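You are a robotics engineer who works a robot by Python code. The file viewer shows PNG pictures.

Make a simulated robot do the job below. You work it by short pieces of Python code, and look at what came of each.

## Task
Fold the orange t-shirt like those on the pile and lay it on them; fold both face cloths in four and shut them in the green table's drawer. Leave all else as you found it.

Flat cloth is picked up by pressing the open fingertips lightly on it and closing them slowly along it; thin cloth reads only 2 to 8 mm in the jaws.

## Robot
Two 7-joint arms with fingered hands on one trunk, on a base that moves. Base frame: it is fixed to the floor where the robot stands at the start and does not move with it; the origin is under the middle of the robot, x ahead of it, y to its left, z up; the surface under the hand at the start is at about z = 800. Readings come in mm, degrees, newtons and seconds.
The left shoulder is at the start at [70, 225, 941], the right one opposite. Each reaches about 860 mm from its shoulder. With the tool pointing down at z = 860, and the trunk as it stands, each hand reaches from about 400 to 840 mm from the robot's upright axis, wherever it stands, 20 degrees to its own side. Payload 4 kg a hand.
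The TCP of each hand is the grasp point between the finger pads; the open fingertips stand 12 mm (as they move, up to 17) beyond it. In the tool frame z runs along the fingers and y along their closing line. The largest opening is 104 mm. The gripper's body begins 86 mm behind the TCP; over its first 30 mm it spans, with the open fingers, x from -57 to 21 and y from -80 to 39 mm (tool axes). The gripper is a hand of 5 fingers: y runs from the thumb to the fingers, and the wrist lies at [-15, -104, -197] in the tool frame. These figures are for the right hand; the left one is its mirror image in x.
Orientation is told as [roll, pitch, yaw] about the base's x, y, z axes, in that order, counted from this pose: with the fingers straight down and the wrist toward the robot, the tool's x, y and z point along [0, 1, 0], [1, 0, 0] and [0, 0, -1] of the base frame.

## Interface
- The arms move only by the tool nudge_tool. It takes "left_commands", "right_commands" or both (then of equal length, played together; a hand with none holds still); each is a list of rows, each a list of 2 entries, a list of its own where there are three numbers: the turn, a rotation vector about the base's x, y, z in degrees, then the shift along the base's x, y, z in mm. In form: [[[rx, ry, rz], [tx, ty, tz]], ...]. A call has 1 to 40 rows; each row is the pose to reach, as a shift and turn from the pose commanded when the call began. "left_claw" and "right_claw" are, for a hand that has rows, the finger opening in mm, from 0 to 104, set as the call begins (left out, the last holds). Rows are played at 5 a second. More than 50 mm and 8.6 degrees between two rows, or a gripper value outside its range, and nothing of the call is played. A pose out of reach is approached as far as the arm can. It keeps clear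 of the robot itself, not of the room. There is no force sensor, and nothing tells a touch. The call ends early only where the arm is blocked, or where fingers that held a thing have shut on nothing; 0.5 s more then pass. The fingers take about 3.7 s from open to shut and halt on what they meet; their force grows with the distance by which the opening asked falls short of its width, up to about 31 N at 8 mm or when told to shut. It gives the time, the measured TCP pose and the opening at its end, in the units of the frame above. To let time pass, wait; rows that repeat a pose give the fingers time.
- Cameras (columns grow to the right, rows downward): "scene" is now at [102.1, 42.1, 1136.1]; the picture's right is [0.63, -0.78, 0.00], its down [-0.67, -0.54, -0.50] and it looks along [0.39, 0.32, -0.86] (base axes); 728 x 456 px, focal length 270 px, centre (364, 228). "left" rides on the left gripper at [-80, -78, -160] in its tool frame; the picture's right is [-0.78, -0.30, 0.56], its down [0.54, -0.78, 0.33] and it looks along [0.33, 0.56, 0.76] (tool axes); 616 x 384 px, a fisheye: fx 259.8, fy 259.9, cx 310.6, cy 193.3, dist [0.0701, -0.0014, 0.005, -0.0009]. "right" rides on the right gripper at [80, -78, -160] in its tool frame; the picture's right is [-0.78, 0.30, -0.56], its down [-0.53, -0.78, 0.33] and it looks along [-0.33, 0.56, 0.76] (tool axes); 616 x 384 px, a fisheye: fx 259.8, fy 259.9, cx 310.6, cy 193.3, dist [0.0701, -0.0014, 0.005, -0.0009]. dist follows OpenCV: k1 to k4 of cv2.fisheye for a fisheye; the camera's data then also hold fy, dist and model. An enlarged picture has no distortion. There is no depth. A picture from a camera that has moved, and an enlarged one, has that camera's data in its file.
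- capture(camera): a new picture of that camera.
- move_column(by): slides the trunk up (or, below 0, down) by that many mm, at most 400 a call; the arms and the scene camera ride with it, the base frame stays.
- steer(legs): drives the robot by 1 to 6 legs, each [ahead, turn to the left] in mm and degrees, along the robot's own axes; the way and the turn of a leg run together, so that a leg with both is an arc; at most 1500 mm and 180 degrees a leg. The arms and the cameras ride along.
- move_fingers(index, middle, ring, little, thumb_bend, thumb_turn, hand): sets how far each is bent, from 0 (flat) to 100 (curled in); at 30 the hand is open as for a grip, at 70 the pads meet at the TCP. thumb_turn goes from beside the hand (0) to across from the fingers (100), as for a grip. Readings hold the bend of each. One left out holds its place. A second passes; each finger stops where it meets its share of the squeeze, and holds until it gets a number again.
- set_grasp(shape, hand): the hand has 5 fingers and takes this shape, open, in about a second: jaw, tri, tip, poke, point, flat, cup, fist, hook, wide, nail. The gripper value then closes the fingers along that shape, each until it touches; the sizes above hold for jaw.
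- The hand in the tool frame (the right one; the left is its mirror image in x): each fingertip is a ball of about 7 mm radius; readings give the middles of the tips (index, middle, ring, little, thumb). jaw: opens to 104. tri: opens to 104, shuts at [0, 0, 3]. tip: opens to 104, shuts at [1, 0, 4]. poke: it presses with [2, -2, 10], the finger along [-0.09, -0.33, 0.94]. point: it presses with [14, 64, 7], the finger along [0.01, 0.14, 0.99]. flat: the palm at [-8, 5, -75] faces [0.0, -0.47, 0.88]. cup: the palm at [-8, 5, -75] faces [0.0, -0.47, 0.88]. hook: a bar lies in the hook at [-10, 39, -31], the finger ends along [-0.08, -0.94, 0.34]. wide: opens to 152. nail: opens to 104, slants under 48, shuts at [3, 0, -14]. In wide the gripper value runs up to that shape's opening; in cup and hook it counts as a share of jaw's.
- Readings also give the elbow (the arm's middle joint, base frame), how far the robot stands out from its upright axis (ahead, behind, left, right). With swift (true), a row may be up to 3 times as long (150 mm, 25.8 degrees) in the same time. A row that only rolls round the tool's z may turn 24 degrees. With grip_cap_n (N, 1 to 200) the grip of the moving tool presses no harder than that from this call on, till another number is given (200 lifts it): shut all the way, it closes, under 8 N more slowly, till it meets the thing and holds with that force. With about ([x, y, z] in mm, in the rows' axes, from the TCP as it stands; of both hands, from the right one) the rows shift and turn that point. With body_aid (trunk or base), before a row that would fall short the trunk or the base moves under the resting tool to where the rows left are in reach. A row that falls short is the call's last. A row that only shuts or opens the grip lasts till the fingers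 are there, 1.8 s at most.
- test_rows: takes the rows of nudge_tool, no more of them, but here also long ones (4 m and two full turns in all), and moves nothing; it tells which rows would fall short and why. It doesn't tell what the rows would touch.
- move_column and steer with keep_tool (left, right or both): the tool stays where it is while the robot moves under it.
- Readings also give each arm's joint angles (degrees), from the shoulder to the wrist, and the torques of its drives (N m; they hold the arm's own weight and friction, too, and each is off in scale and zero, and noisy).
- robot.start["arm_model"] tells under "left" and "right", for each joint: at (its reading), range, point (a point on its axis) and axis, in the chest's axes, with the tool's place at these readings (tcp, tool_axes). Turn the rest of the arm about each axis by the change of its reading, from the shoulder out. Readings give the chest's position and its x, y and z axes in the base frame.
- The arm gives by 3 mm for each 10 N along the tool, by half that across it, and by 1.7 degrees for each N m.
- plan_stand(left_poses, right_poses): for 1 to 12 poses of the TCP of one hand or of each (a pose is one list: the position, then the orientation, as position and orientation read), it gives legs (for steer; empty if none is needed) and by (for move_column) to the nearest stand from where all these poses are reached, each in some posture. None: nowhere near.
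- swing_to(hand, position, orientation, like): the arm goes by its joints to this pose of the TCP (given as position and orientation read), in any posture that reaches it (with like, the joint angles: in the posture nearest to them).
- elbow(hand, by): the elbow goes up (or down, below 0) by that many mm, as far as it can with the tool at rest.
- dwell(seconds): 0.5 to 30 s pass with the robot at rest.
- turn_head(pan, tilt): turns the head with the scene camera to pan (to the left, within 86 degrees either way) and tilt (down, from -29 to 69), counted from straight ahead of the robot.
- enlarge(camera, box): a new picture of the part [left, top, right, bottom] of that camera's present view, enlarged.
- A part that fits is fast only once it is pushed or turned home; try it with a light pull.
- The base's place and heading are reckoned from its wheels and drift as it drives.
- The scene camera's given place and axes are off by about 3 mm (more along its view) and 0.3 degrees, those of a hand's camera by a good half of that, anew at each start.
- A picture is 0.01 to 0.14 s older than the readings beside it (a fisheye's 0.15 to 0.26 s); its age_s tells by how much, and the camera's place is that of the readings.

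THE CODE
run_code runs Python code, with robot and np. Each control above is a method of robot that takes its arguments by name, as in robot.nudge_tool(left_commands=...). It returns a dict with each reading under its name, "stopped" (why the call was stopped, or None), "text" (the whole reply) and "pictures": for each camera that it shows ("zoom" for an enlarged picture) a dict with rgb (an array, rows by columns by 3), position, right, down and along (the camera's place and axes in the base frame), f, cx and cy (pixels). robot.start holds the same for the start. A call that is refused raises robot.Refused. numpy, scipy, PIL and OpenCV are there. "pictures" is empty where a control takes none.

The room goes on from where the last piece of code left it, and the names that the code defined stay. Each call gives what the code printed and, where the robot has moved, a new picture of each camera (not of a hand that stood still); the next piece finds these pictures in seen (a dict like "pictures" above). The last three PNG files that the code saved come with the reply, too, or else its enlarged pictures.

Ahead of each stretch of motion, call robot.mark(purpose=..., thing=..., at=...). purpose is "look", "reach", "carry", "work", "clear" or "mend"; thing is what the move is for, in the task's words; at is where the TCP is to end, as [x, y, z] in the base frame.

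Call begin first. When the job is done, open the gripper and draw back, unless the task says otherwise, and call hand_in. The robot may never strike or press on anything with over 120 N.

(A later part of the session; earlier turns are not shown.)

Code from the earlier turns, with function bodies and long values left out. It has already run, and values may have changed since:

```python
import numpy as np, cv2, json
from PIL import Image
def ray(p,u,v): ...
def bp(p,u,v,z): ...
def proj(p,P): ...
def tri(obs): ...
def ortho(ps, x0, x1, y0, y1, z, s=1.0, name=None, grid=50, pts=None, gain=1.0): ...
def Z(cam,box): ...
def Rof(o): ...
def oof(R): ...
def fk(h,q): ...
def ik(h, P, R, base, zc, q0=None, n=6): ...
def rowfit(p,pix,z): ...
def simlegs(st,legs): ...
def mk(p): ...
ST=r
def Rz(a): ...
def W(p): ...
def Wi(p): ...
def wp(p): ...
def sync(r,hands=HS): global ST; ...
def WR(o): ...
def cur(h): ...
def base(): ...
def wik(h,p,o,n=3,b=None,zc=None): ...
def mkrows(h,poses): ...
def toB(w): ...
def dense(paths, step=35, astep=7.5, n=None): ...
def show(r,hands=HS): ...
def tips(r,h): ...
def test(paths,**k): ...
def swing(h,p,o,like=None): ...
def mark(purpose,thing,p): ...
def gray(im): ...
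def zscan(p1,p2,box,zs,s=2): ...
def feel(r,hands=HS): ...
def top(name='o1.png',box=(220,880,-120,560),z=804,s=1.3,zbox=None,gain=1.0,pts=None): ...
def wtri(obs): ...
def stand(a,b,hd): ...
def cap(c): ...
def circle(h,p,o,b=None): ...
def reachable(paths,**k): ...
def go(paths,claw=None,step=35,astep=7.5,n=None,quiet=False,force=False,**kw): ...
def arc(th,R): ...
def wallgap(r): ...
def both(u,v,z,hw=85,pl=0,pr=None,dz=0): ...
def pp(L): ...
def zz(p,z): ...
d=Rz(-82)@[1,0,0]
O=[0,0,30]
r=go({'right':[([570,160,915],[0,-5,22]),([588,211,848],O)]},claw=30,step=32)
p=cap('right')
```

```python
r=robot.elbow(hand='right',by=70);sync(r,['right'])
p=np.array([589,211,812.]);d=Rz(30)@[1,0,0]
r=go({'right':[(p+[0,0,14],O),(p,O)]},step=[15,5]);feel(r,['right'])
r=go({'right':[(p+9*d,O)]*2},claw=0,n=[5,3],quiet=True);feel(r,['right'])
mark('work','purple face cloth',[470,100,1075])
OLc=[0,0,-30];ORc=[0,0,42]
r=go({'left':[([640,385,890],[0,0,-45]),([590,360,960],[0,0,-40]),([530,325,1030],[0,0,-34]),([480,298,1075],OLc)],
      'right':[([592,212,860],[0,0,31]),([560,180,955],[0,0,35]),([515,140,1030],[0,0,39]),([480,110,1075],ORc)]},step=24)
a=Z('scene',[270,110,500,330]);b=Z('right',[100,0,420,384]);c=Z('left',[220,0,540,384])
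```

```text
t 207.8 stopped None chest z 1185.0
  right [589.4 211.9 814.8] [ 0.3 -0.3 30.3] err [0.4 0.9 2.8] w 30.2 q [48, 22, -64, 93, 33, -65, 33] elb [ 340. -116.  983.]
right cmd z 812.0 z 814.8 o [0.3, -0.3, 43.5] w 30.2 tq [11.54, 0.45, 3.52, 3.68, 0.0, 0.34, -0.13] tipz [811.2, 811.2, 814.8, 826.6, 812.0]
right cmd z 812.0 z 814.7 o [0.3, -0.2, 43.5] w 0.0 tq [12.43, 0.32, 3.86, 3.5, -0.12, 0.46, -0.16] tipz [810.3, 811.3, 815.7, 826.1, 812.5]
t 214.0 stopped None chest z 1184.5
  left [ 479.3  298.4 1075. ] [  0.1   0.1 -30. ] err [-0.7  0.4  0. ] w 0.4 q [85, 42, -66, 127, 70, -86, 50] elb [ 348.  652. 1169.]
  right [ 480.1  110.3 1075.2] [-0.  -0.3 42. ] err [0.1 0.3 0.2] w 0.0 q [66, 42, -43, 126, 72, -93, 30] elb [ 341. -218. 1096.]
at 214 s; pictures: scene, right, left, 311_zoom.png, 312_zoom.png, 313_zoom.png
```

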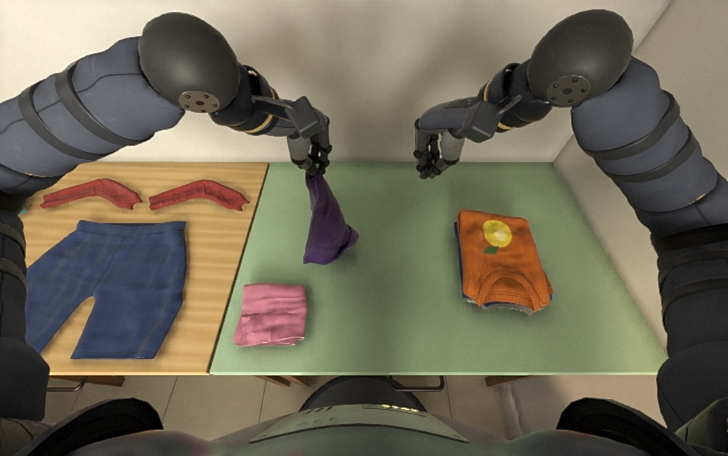

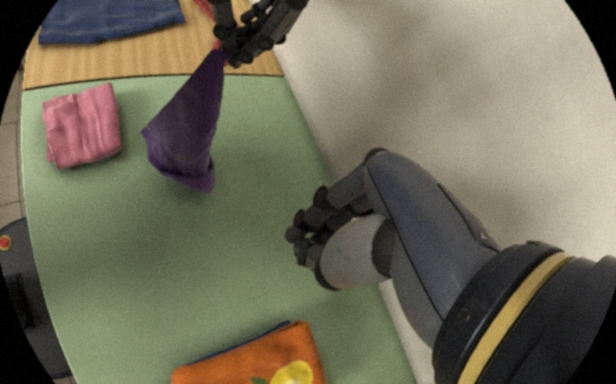

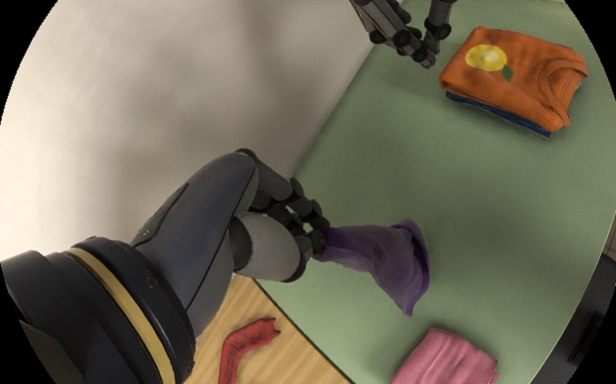

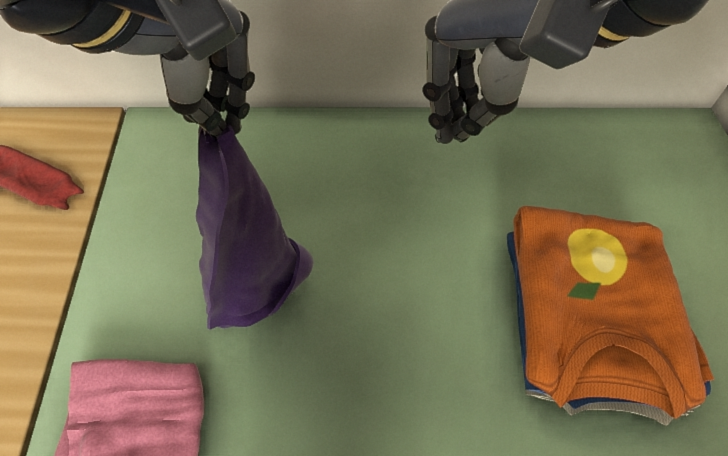

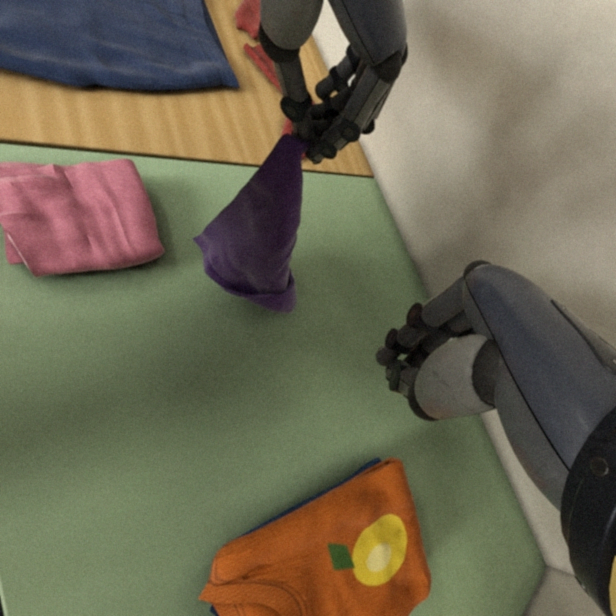

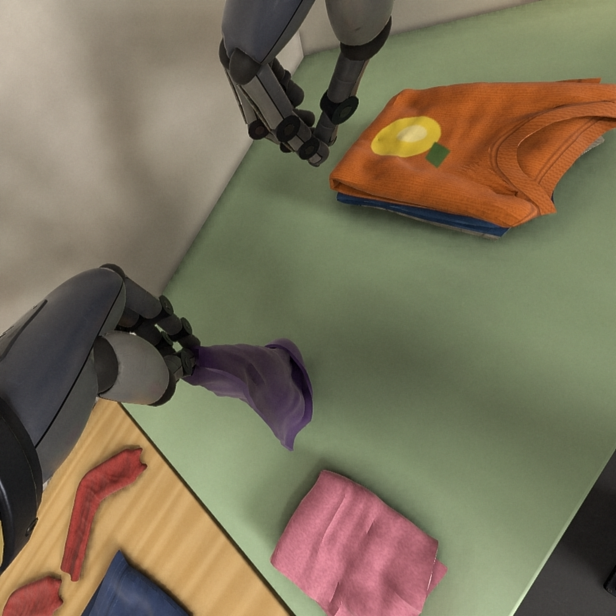

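```python
a=Z('scene',[285,165,395,275]);b=Z('right',[120,40,260,200]);c=Z('left',[310,200,450,330])
for n_,p in (('o1.png',a),('o2.png',b),('o3.png',c)): Image.fromarray(np.clip(p['rgb']*1.9,0,255).astype(np.uint8)).save(n_)
```

```text
at 218 s; pictures: o1.png, o2.png, o3.png
```

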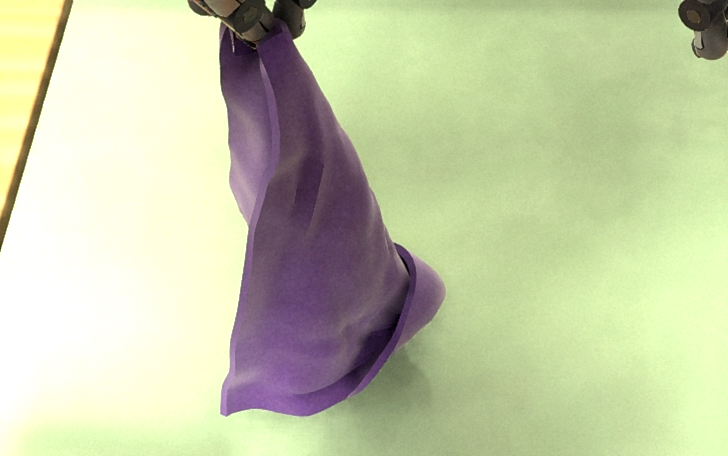

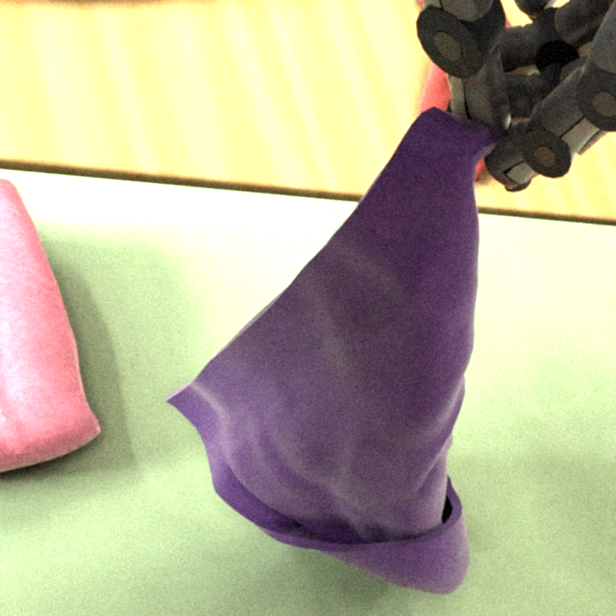

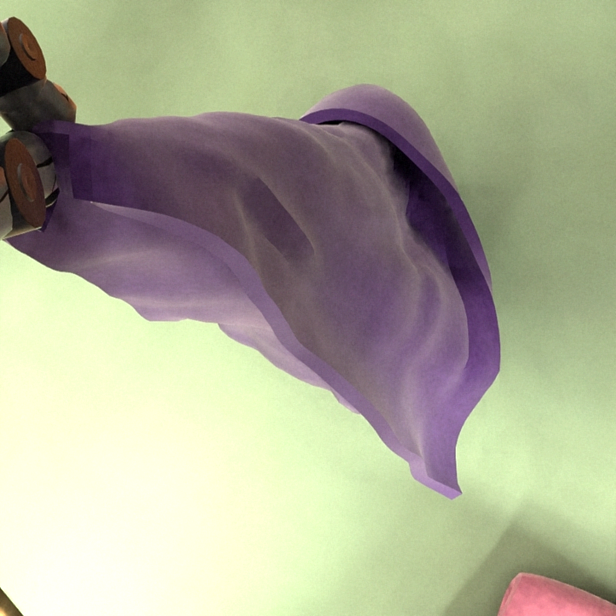

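```python
V2,e=wtri([(a,223,414),(b,168,401),(c,459,495)]);print(V2,e,np.linalg.norm(np.array(V2)-Wi(ST['left_position'])))
print('edge kink',wtri([(a,322,411),(b,218,493),(c,499,372)]))
print('edge up',wtri([(a,230,378),(b,195,381),(c,412,463)]))
print('cuff',wtri([(a,445,290),(b,450,592),(c,362,86)]))
print('top',wtri([(a,259,45),(b,432,108),(c,73,198)]))
print(tips(ST,'left'))
```

```text
[414.9, 337.6, 863.6] [7.1, 2.3, 5.4] 224.43886152329483
edge kink ([423.7, 293.8, 854.2], [1.2, 1.7, 2.1])
edge up ([425.7, 333.9, 883.8], [5.1, 3.2, 4.9])
cuff ([515.1, 230.3, 836.7], [2.8, 4.1, 6.4])
top ([468.4, 298.3, 1073.7], [2.8, 2.1, 2.3])
[[ 485.5  287.9 1070. ]
 [ 489.6  306.3 1072.1]
 [ 494.7  321.2 1074.6]
 [ 505.7  334.1 1087. ]
 [ 478.7  298.7 1075.1]]
at 218 s; pictures: none, as the robot has not moved
```

```python
mark('mend','purple face cloth',[640,385,875])
r=go({'left':[([560,240,1072],[0,0,-15]),([580,245,1030],[0,0,-15]),([605,290,965],[0,0,-25]),([628,340,910],[0,0,-35]),([642,390,872],[0,0,-42])],
      'right':[([490,50,1060],[0,0,38]),([500,50,1030],[0,0,36]),([510,70,1000],[0,0,34]),([515,100,970],[0,0,32]),([520,130,940],[0,0,30])]},claw={'right':38},step=[25,14,18,18,18])
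zs=top('o1.png',box=(400,800,60,480),z=806,s=2.2,gain=1.5)
ortho(wp(cap('left')),400,800,60,480,806,s=2.2,name='o2.png',gain=1.5)
```

```text
t 222.8 stopped None chest z 1184.2
  left [642.  390.5 872.3] [ -0.1   0.1 -41.9] err [0.  0.5 0.3] w 0.0 q [68, 44, -76, 86, 75, -50, -2] elb [ 327.  658. 1093.]
  right [520.9 131.3 940. ] [ 0.1 -0.4 30.4] err [0.9 1.3 0. ] w 39.2 q [51, 39, -54, 122, 46, -82, 36] elb [ 319. -200. 1026.]
at 223 s; pictures: scene, right, left, o1.png, o2.png
```

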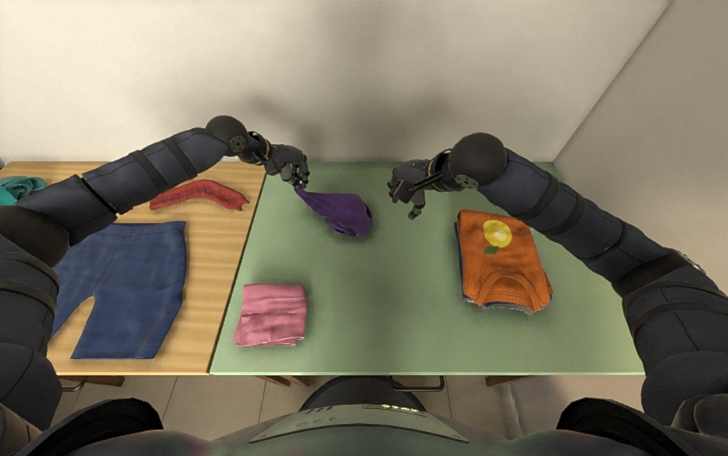

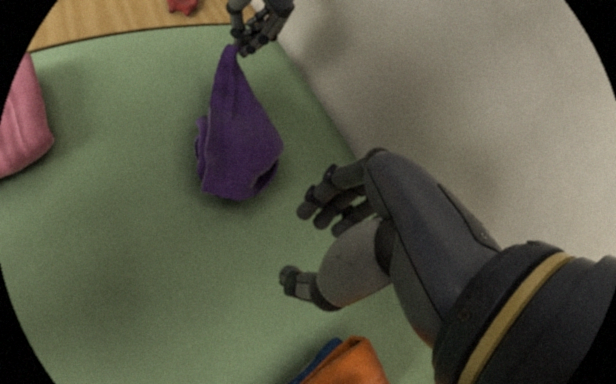

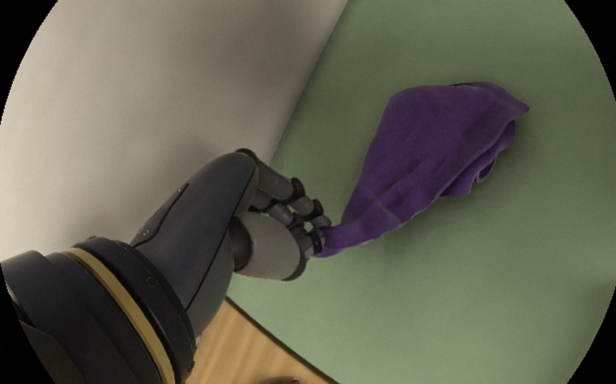

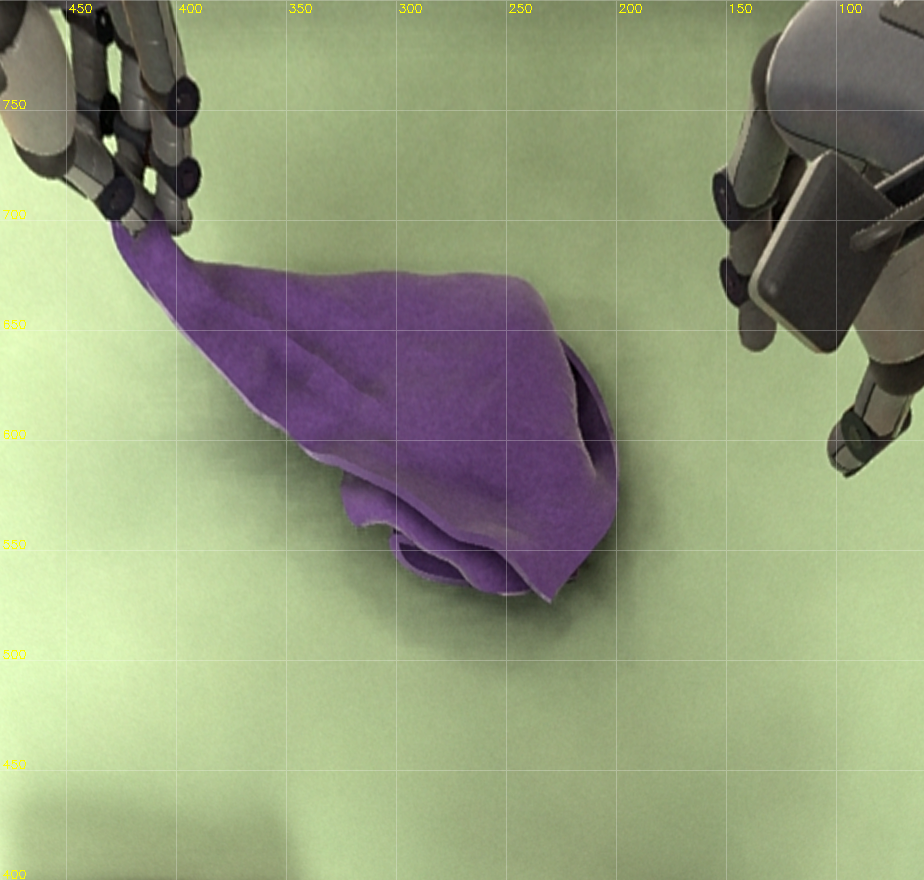

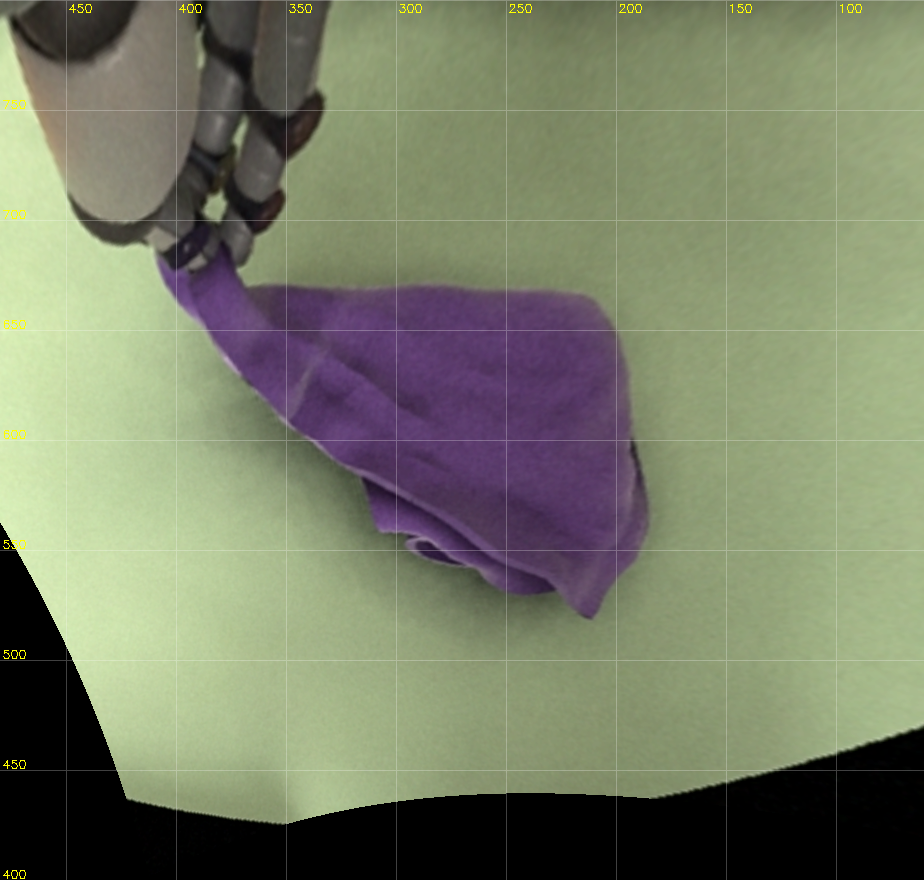

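```python
def bright(ps,g=1.8):
    for i,p in enumerate(ps): Image.fromarray(np.clip(p['rgb']*g,0,255).astype(np.uint8)).save('o%d.png'%(i+1))
a=Z('scene',[300,180,400,250]);b=Z('right',[180,100,295,215]);c=Z('left',[410,60,550,210])
bright([a,b,c])
```

```text
at 223 s; pictures: o1.png, o2.png, o3.png
```

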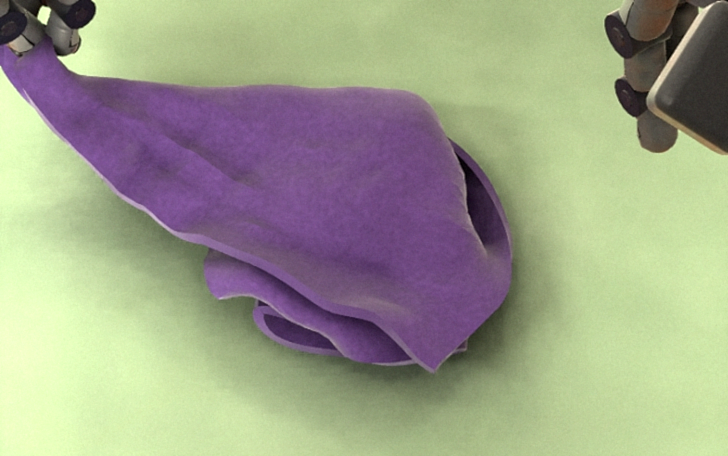

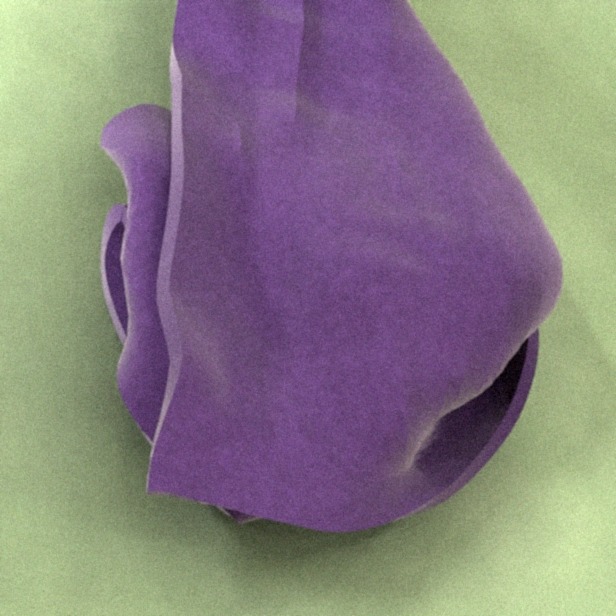

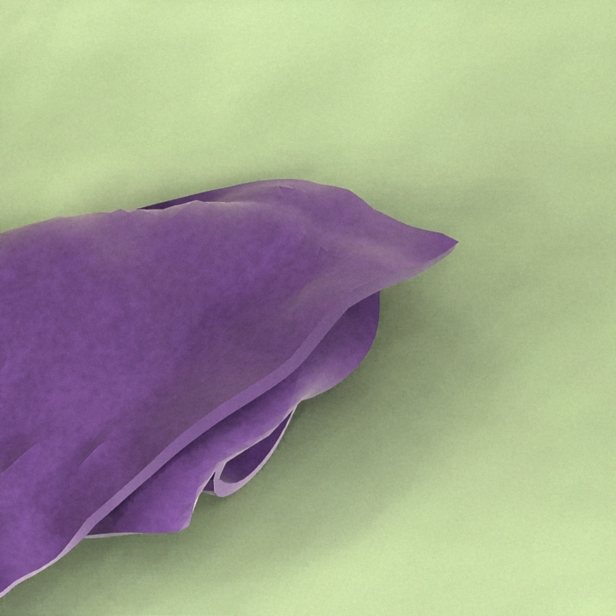

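```python
V2,e=wtri([(a,433,371),(b,148,491),(c,458,241)]);print('V2',V2,e,np.linalg.norm(np.array(V2)-Wi(ST['left_position'])))
print('edge kink',wtri([(a,378,319),(b,176,358),(c,350,303)]))
print('edge kink2',wtri([(a,335,309),(b,165,285),(c,285,369)]))
print('right edge',wtri([(a,505,290),(b,345,530),(c,345,190)]))
print('under tip',wtri([(a,467,350),(b,238,522)]))
print('layer2 low',wtri([(a,345,358),(b,119,372),(c,301,401)]))
print('layer2 L',wtri([(a,217,298),(b,102,145),(c,185,528)]))
print('cuff L',wtri([(a,254,315),(b,118,206),(c,222,496)]))
ortho(wp(a),480,640,170,330,825,s=4,name='o1.png',gain=1.8,grid=20)
ortho(wp(b),480,640,170,330,825,s=4,name='o2.png',gain=1.8,grid=20)
ortho(wp(c),480,640,170,330,825,s=4,name='o3.png',gain=1.8,grid=20)
```

```text
V2 [517.5, 226.3, 822.6] [3.7, 2.2, 3.2] 211.99919753913161
edge kink ([535.2, 249.3, 831.0], [2.1, 1.2, 2.1])
edge kink2 ([543.9, 267.1, 826.7], [2.2, 0.5, 2.7])
right edge ([550.0, 200.8, 822.8], [4.0, 4.4, 5.7])
under tip ([542.3, 215.7, 796.3], [1.8, 1.8])
layer2 low ([538.3, 262.2, 797.9], [3.6, 3.6, 4.5])
layer2 L ([556.0, 313.0, 814.3], [3.8, 1.9, 3.2])
cuff L ([551.6, 298.9, 809.4], [3.4, 1.7, 1.9])
at 223 s; pictures: o1.png, o2.png, o3.png
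```

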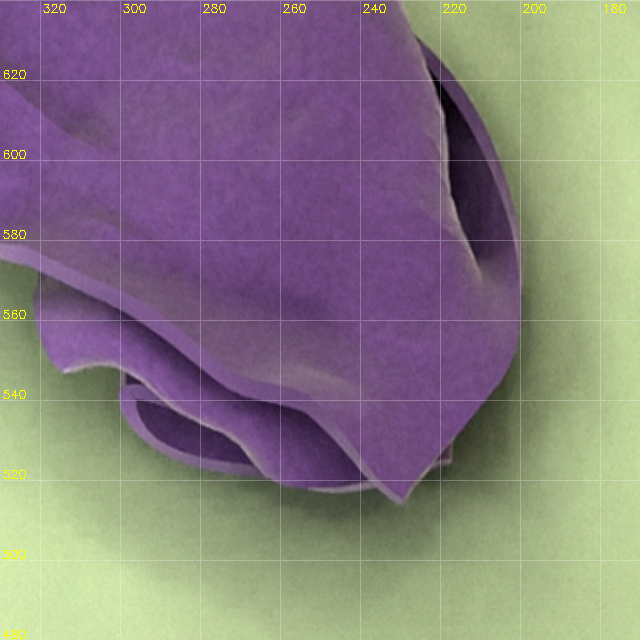

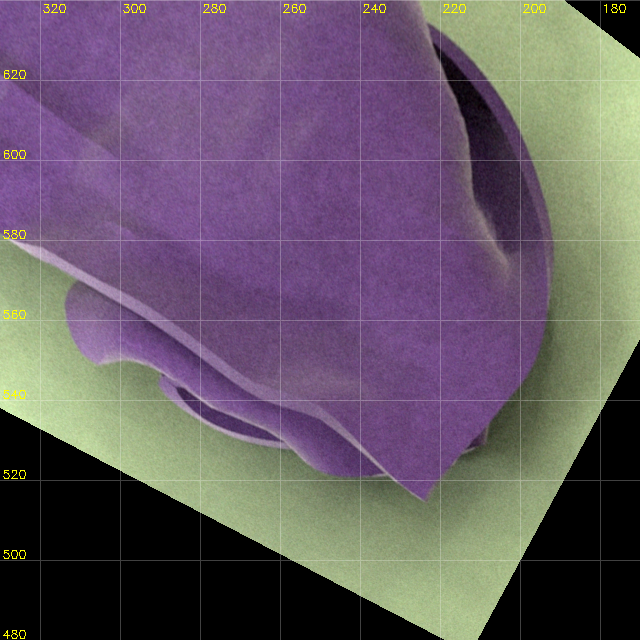

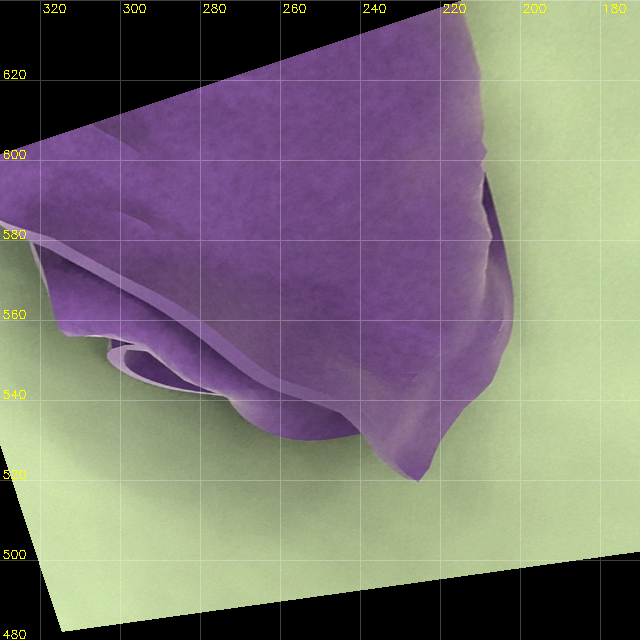

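```python
O=[0,-40,8];d=Rz(8)@[1,0,0]
T0=np.array([516,224,0.])
def TP(s,z): return T0+d*s+[0,0,z]
mark('mend','purple face cloth',TP(26,824))
r=go({'right':[([505,195,885],[0,-28,16]),(TP(-2,850),O),(TP(2,831),O)]},claw=36,step=[25,15,8]);print(tips(r,'right'))
a=Z('scene',[300,180,400,270]);b=Z('right',[220,150,400,320]);c=Z('left',[430,30,600,210])
bright([a,b,c],1.5)
```

```text
t 225.6 stopped None chest z 1184.0
  right [517.9 225.  830.9] [ -0.1 -40.    8.4] err [-0.1  0.7 -0.1] w 34.9 q [21, 22, -70, 112, -46, -68, 77] elb [ 219. -114.  894.]
[[538.4 233.9 843.9]
 [540.3 217.  843.7]
 [540.  200.  847.4]
 [536.2 185.1 857.4]
 [499.4 222.3 811.7]]
at 226 s; pictures: scene, right, o1.png, o2.png, o3.png
```

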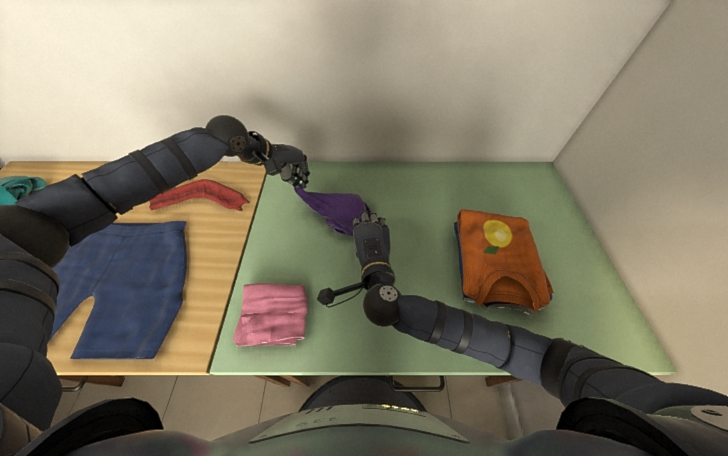

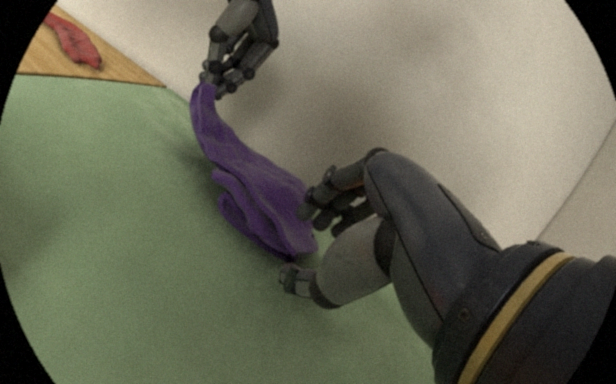

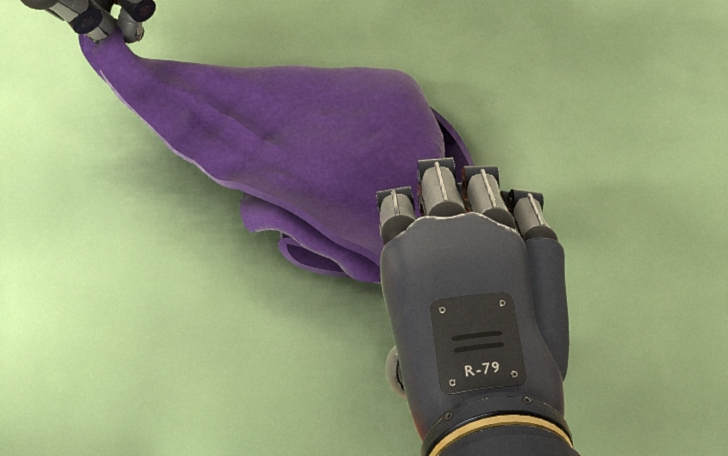

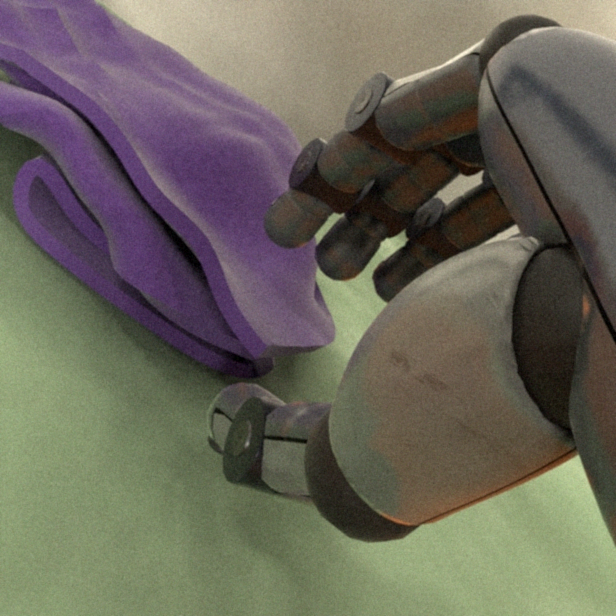

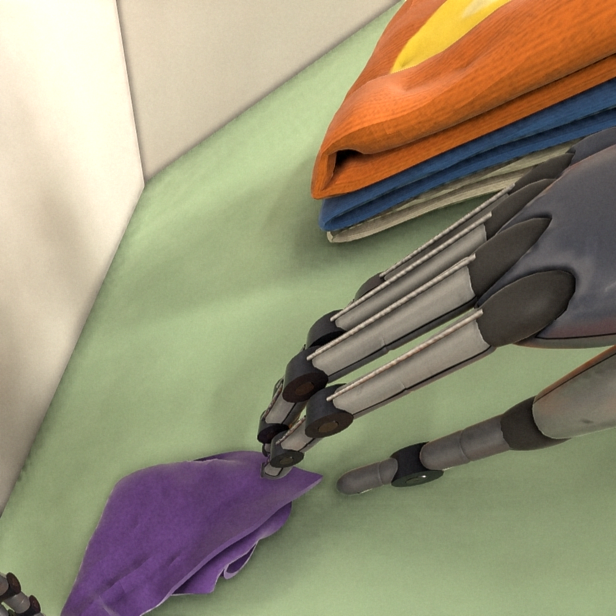

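```python
print('V2',wtri([(b,262,352),(c,322,475)]))
th=W(tips(r,'right')[4]);print('thumb',tips(r,'right')[4],proj(b,th),proj(c,th))
print('thumb seen',wtri([(b,240,413),(c,347,484)]))
print('under',Wi(bp(b,262,372,804)),Wi(bp(b,200,358,804)))
```

```text
V2 ([519.7, 223.0, 817.4], [1.5, 1.5])
thumb [499.4 222.3 811.7] [252.18750461 419.97382156] [366.26325735 481.28025169]
thumb seen ([506.6, 222.2, 807.7], [0.8, 0.8])
under [535.13657589 215.42462871 804.        ] [523.24986214 234.24657214 804.        ]
at 226 s; pictures: none, as the robot has not moved
```

```python
r=go({'right':[(TP(6,828.5),O),(TP(18,828.5),O),(TP(26,830),O)]},step=5,quiet=True)
b0=Z('right',[220,150,400,320])
r=go({'right':[(TP(28,824),O)]*2},claw=0,n=[6,3]);print(tips(r,'right'))
b=Z('right',[220,150,400,320])
r=go({'right':[(TP(24,850),[0,-34,10]),(TP(18,875),[0,-25,15])]},step=12)
c=Z('right',[180,100,400,340])
bright([b0,b,c],1.5)
```

```text
t 229.4 stopped None chest z 1184.0
  right [543.6 228.2 824.3] [  0.  -40.1   8.3] err [-0.2  0.3  0.3] w 0.0 q [23, 21, -69, 107, -44, -65, 78] elb [ 233. -107.  897.]
[[548.6 235.4 822.6]
 [551.6 218.4 823. ]
 [547.3 200.5 822.6]
 [543.4 185.7 834.9]
 [537.9 227.9 813.9]]
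t 231.1 stopped None chest z 1184.0
  right [534.7 226.9 874.9] [ -0.1 -25.   15.1] err [ 0.9  0.4 -0.1] w 0.0 q [33, 23, -64, 118, -11, -74, 59] elb [ 276. -119.  927.]
at 231 s; pictures: scene, right, o1.png, o2.png, o3.png
```

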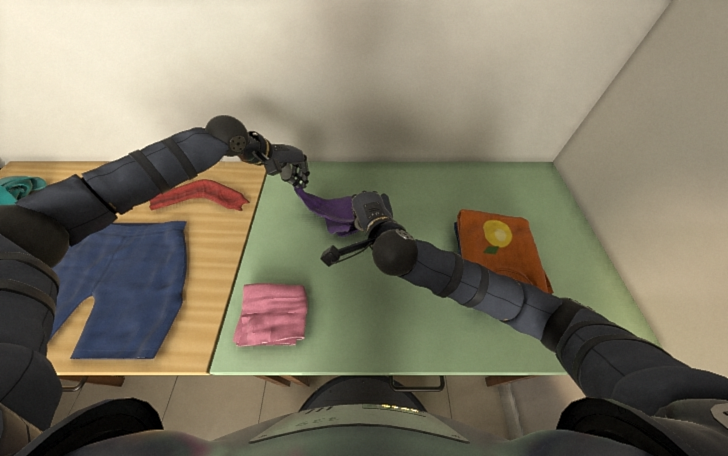

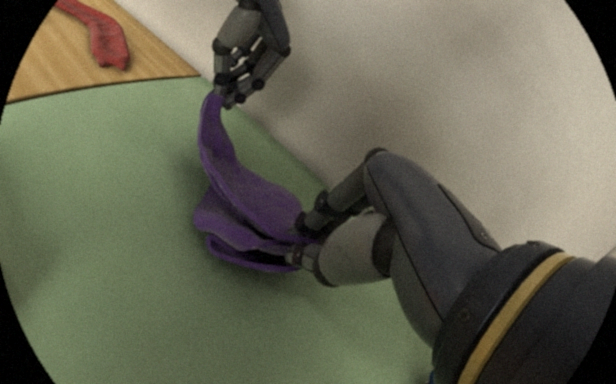

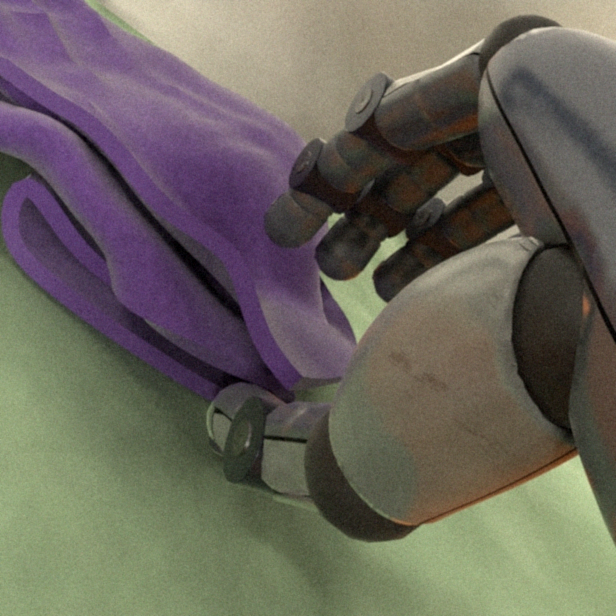

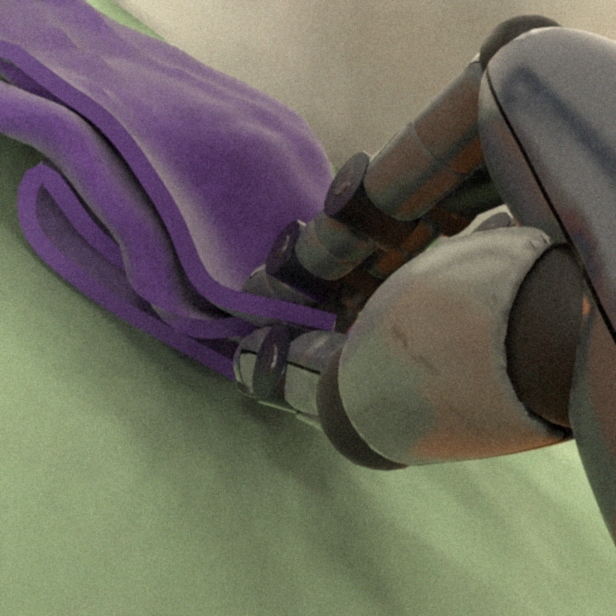

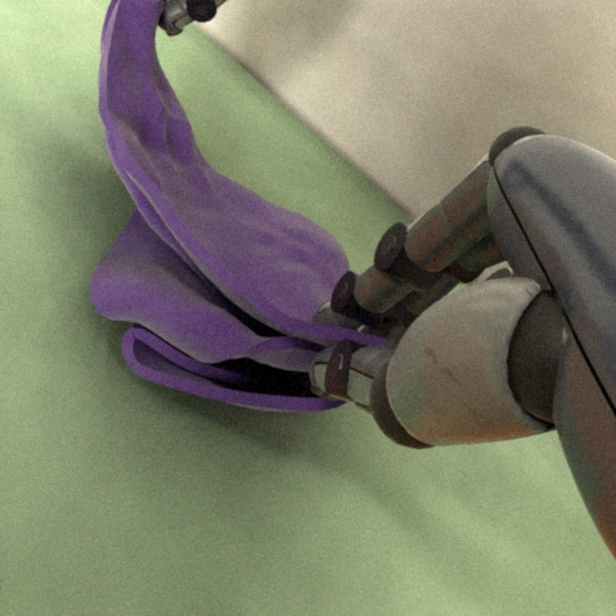

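```python
r=go({'right':[([525,215,935],[0,-12,25])],'left':[([625,385,935],[0,0,-40])]},step=15)
a=Z('scene',[270,150,420,270]);b=Z('right',[160,80,400,360]);c=Z('left',[380,40,600,280])
bright([a,b,c],1.5)
```

```text
t 232.5 stopped None chest z 1184.6
  right [525.6 215.7 935.1] [  0.2 -12.4  25. ] err [0.6 0.7 0.1] w 0.0 q [44, 24, -56, 122, 20, -84, 45] elb [ 323. -129.  972.]
  left [624.9 385.5 935.3] [  0.    0.  -39.9] err [-0.1  0.5  0.3] w 0.0 q [73, 47, -75, 95, 75, -56, 6] elb [ 323.  671. 1120.]
at 233 s; pictures: scene, right, left, o1.png, o2.png, o3.png
```

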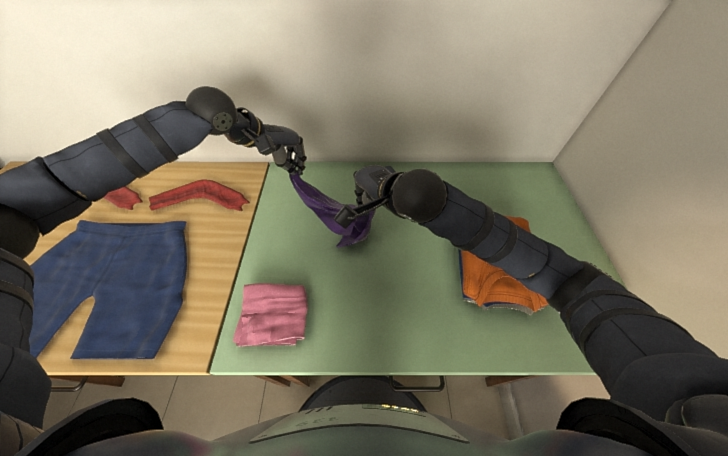

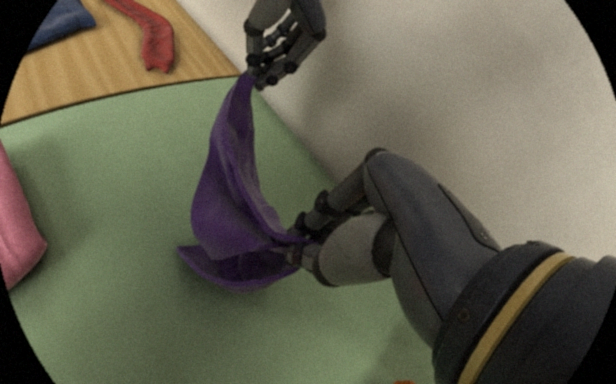

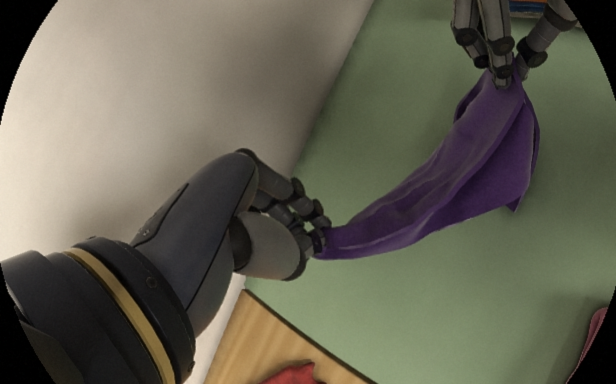

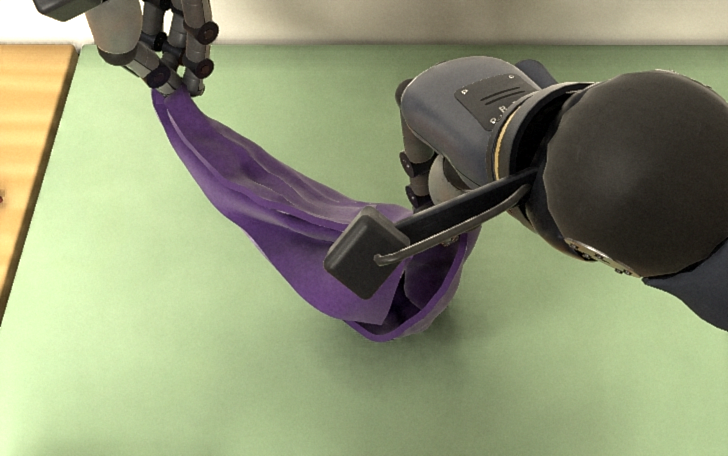

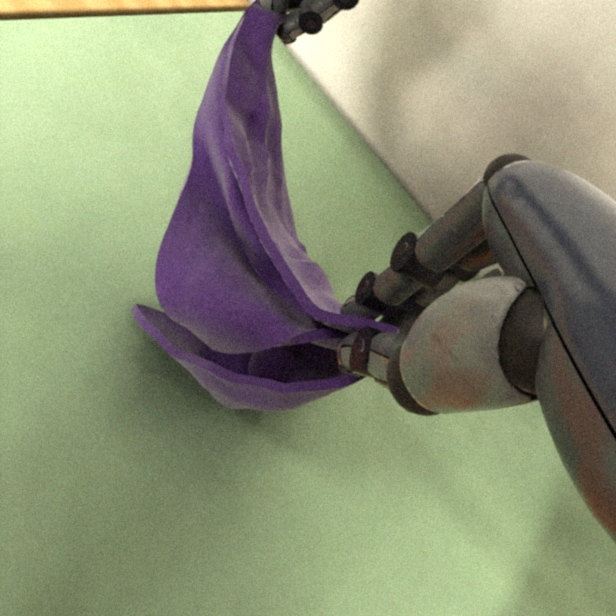

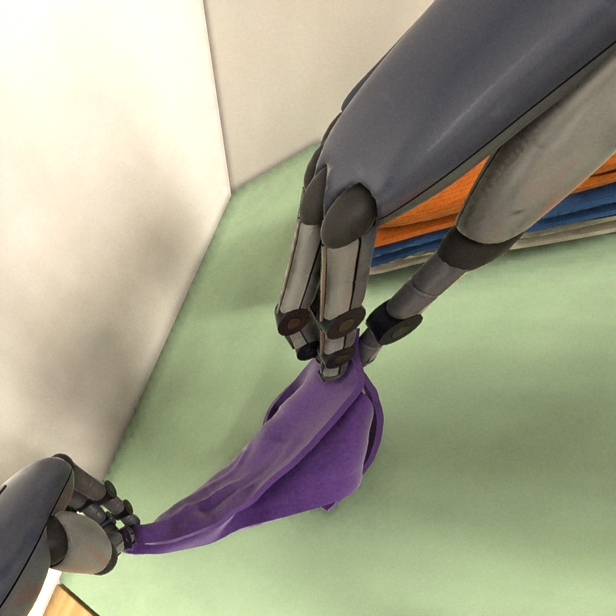

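```python
mark('mend','purple face cloth',TP(5,830))
r=go({'right':[(TP(20,870),[0,-30,14]),(TP(16,826),O)],'left':[([634,385,890],[0,0,-42]),([638,385,872],[0,0,-42])]},step=16)
r=go({'right':[(TP(22,831),O),(TP(6,831),O)]},claw=24,n=[5,3]);print(tips(r,'right'))
b=Z('right',[200,130,400,320]);c=Z('left',[440,40,600,210]);a=Z('scene',[290,180,400,270])
bright([a,b,c],1.5)
```

```text
t 235.2 stopped None chest z 1184.9
  right [531.8 227.2 828.3] [ -0.1 -40.4   8.2] err [-0.   0.9  2.3] w 0.0 q [21, 21, -69, 109, -46, -66, 77] elb [ 222. -109.  894.]
  left [637.6 385.3 872. ] [ -0.2   0.  -41.7] err [-0.4  0.3  0. ] w 0.0 q [68, 44, -78, 87, 75, -49, 0] elb [ 328.  658. 1096.]
t 237.3 stopped None chest z 1184.7
  right [522.1 225.3 831.4] [ -0.2 -40.2   8.3] err [0.2 0.5 0.4] w 17.3 q [20, 21, -69, 111, -46, -67, 76] elb [ 216. -111.  892.]
[[535.1 232.3 838.9]
 [536.8 215.9 838.3]
 [534.8 199.2 839.5]
 [531.1 182.6 849.7]
 [516.1 225.1 826.2]]
at 238 s; pictures: scene, right, left, o1.png, o2.png, o3.png
```

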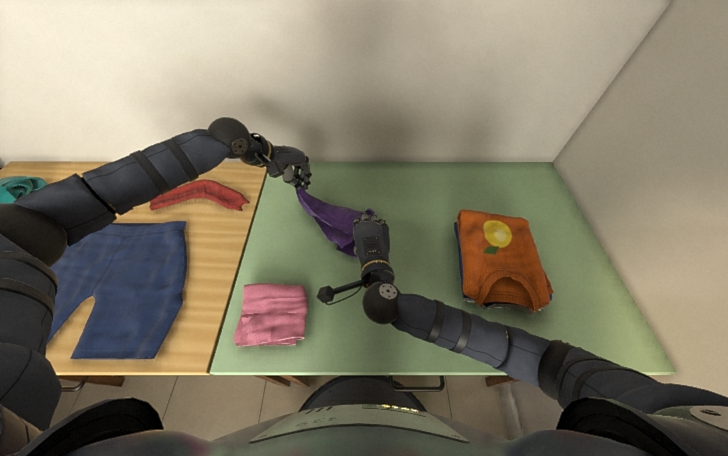

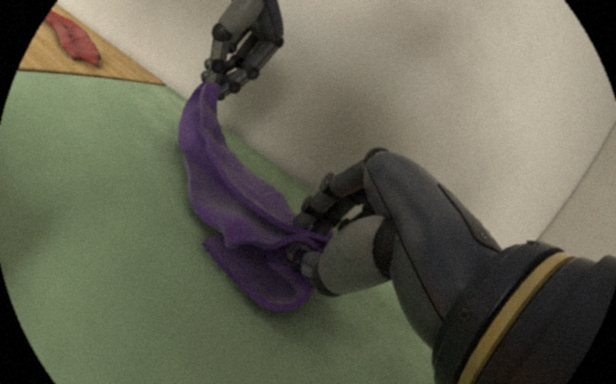

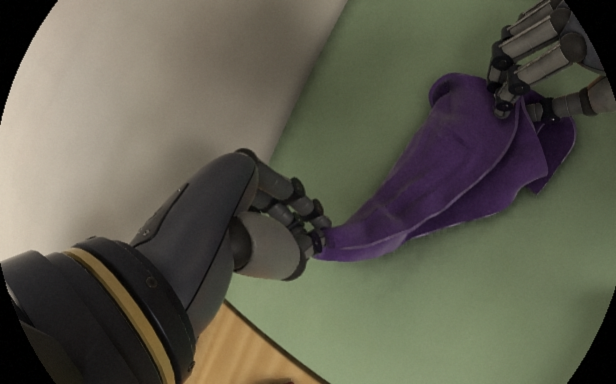

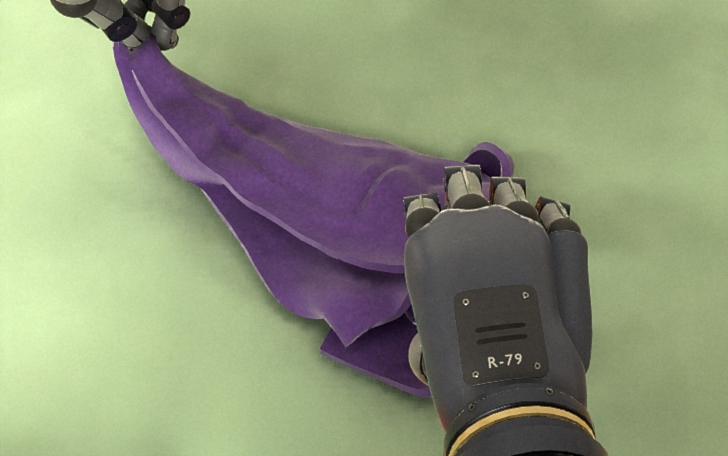

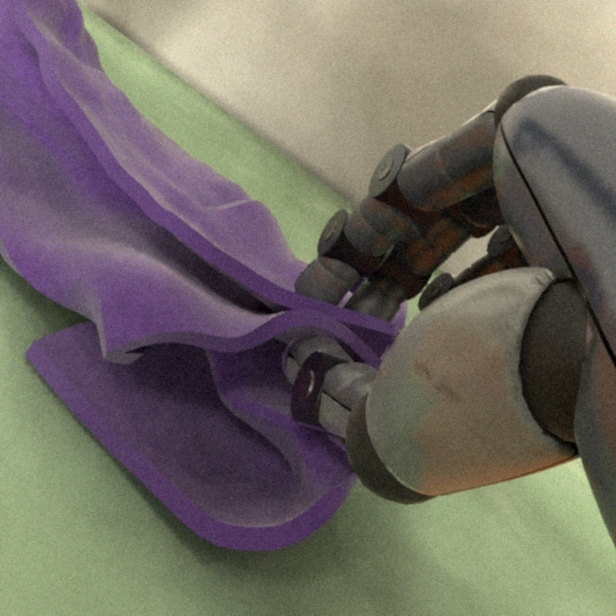

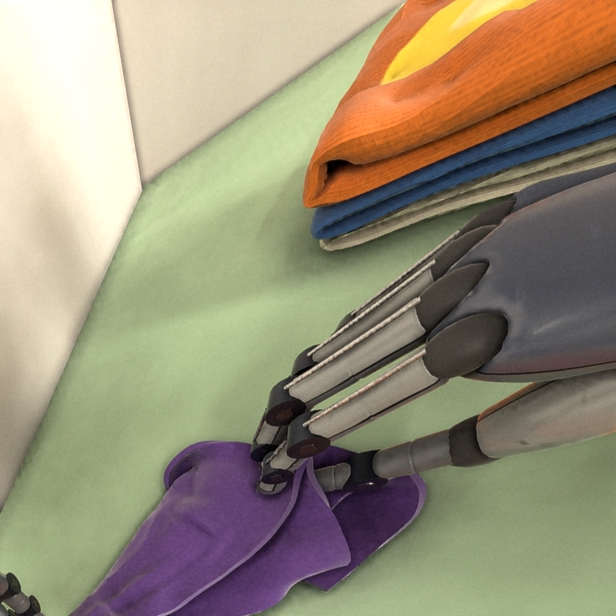

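```python
r=go({'right':[(TP(4,838),O),(TP(-12,841),O),(TP(-30,848),O)]},claw=36,n=[3,3,2]);print(tips(r,'right'))
b=Z('right',[180,110,380,310]);c=Z('left',[440,50,600,220]);a=Z('scene',[290,180,400,270])
bright([a,b,c],1.5)
```

```text
t 239.6 stopped None chest z 1183.9
  right [486.7 220.7 848.3] [ -0.2 -40.1   8.3] err [0.4 0.9 0.3] w 35.6 q [18, 23, -70, 118, -48, -72, 73] elb [ 201. -120.  889.]
[[507.2 229.6 861.5]
 [509.2 213.1 861.5]
 [509.1 196.3 864.6]
 [504.7 180.5 875. ]
 [467.6 217.8 828.9]]
at 240 s; pictures: scene, right, o1.png, o2.png, o3.png
```

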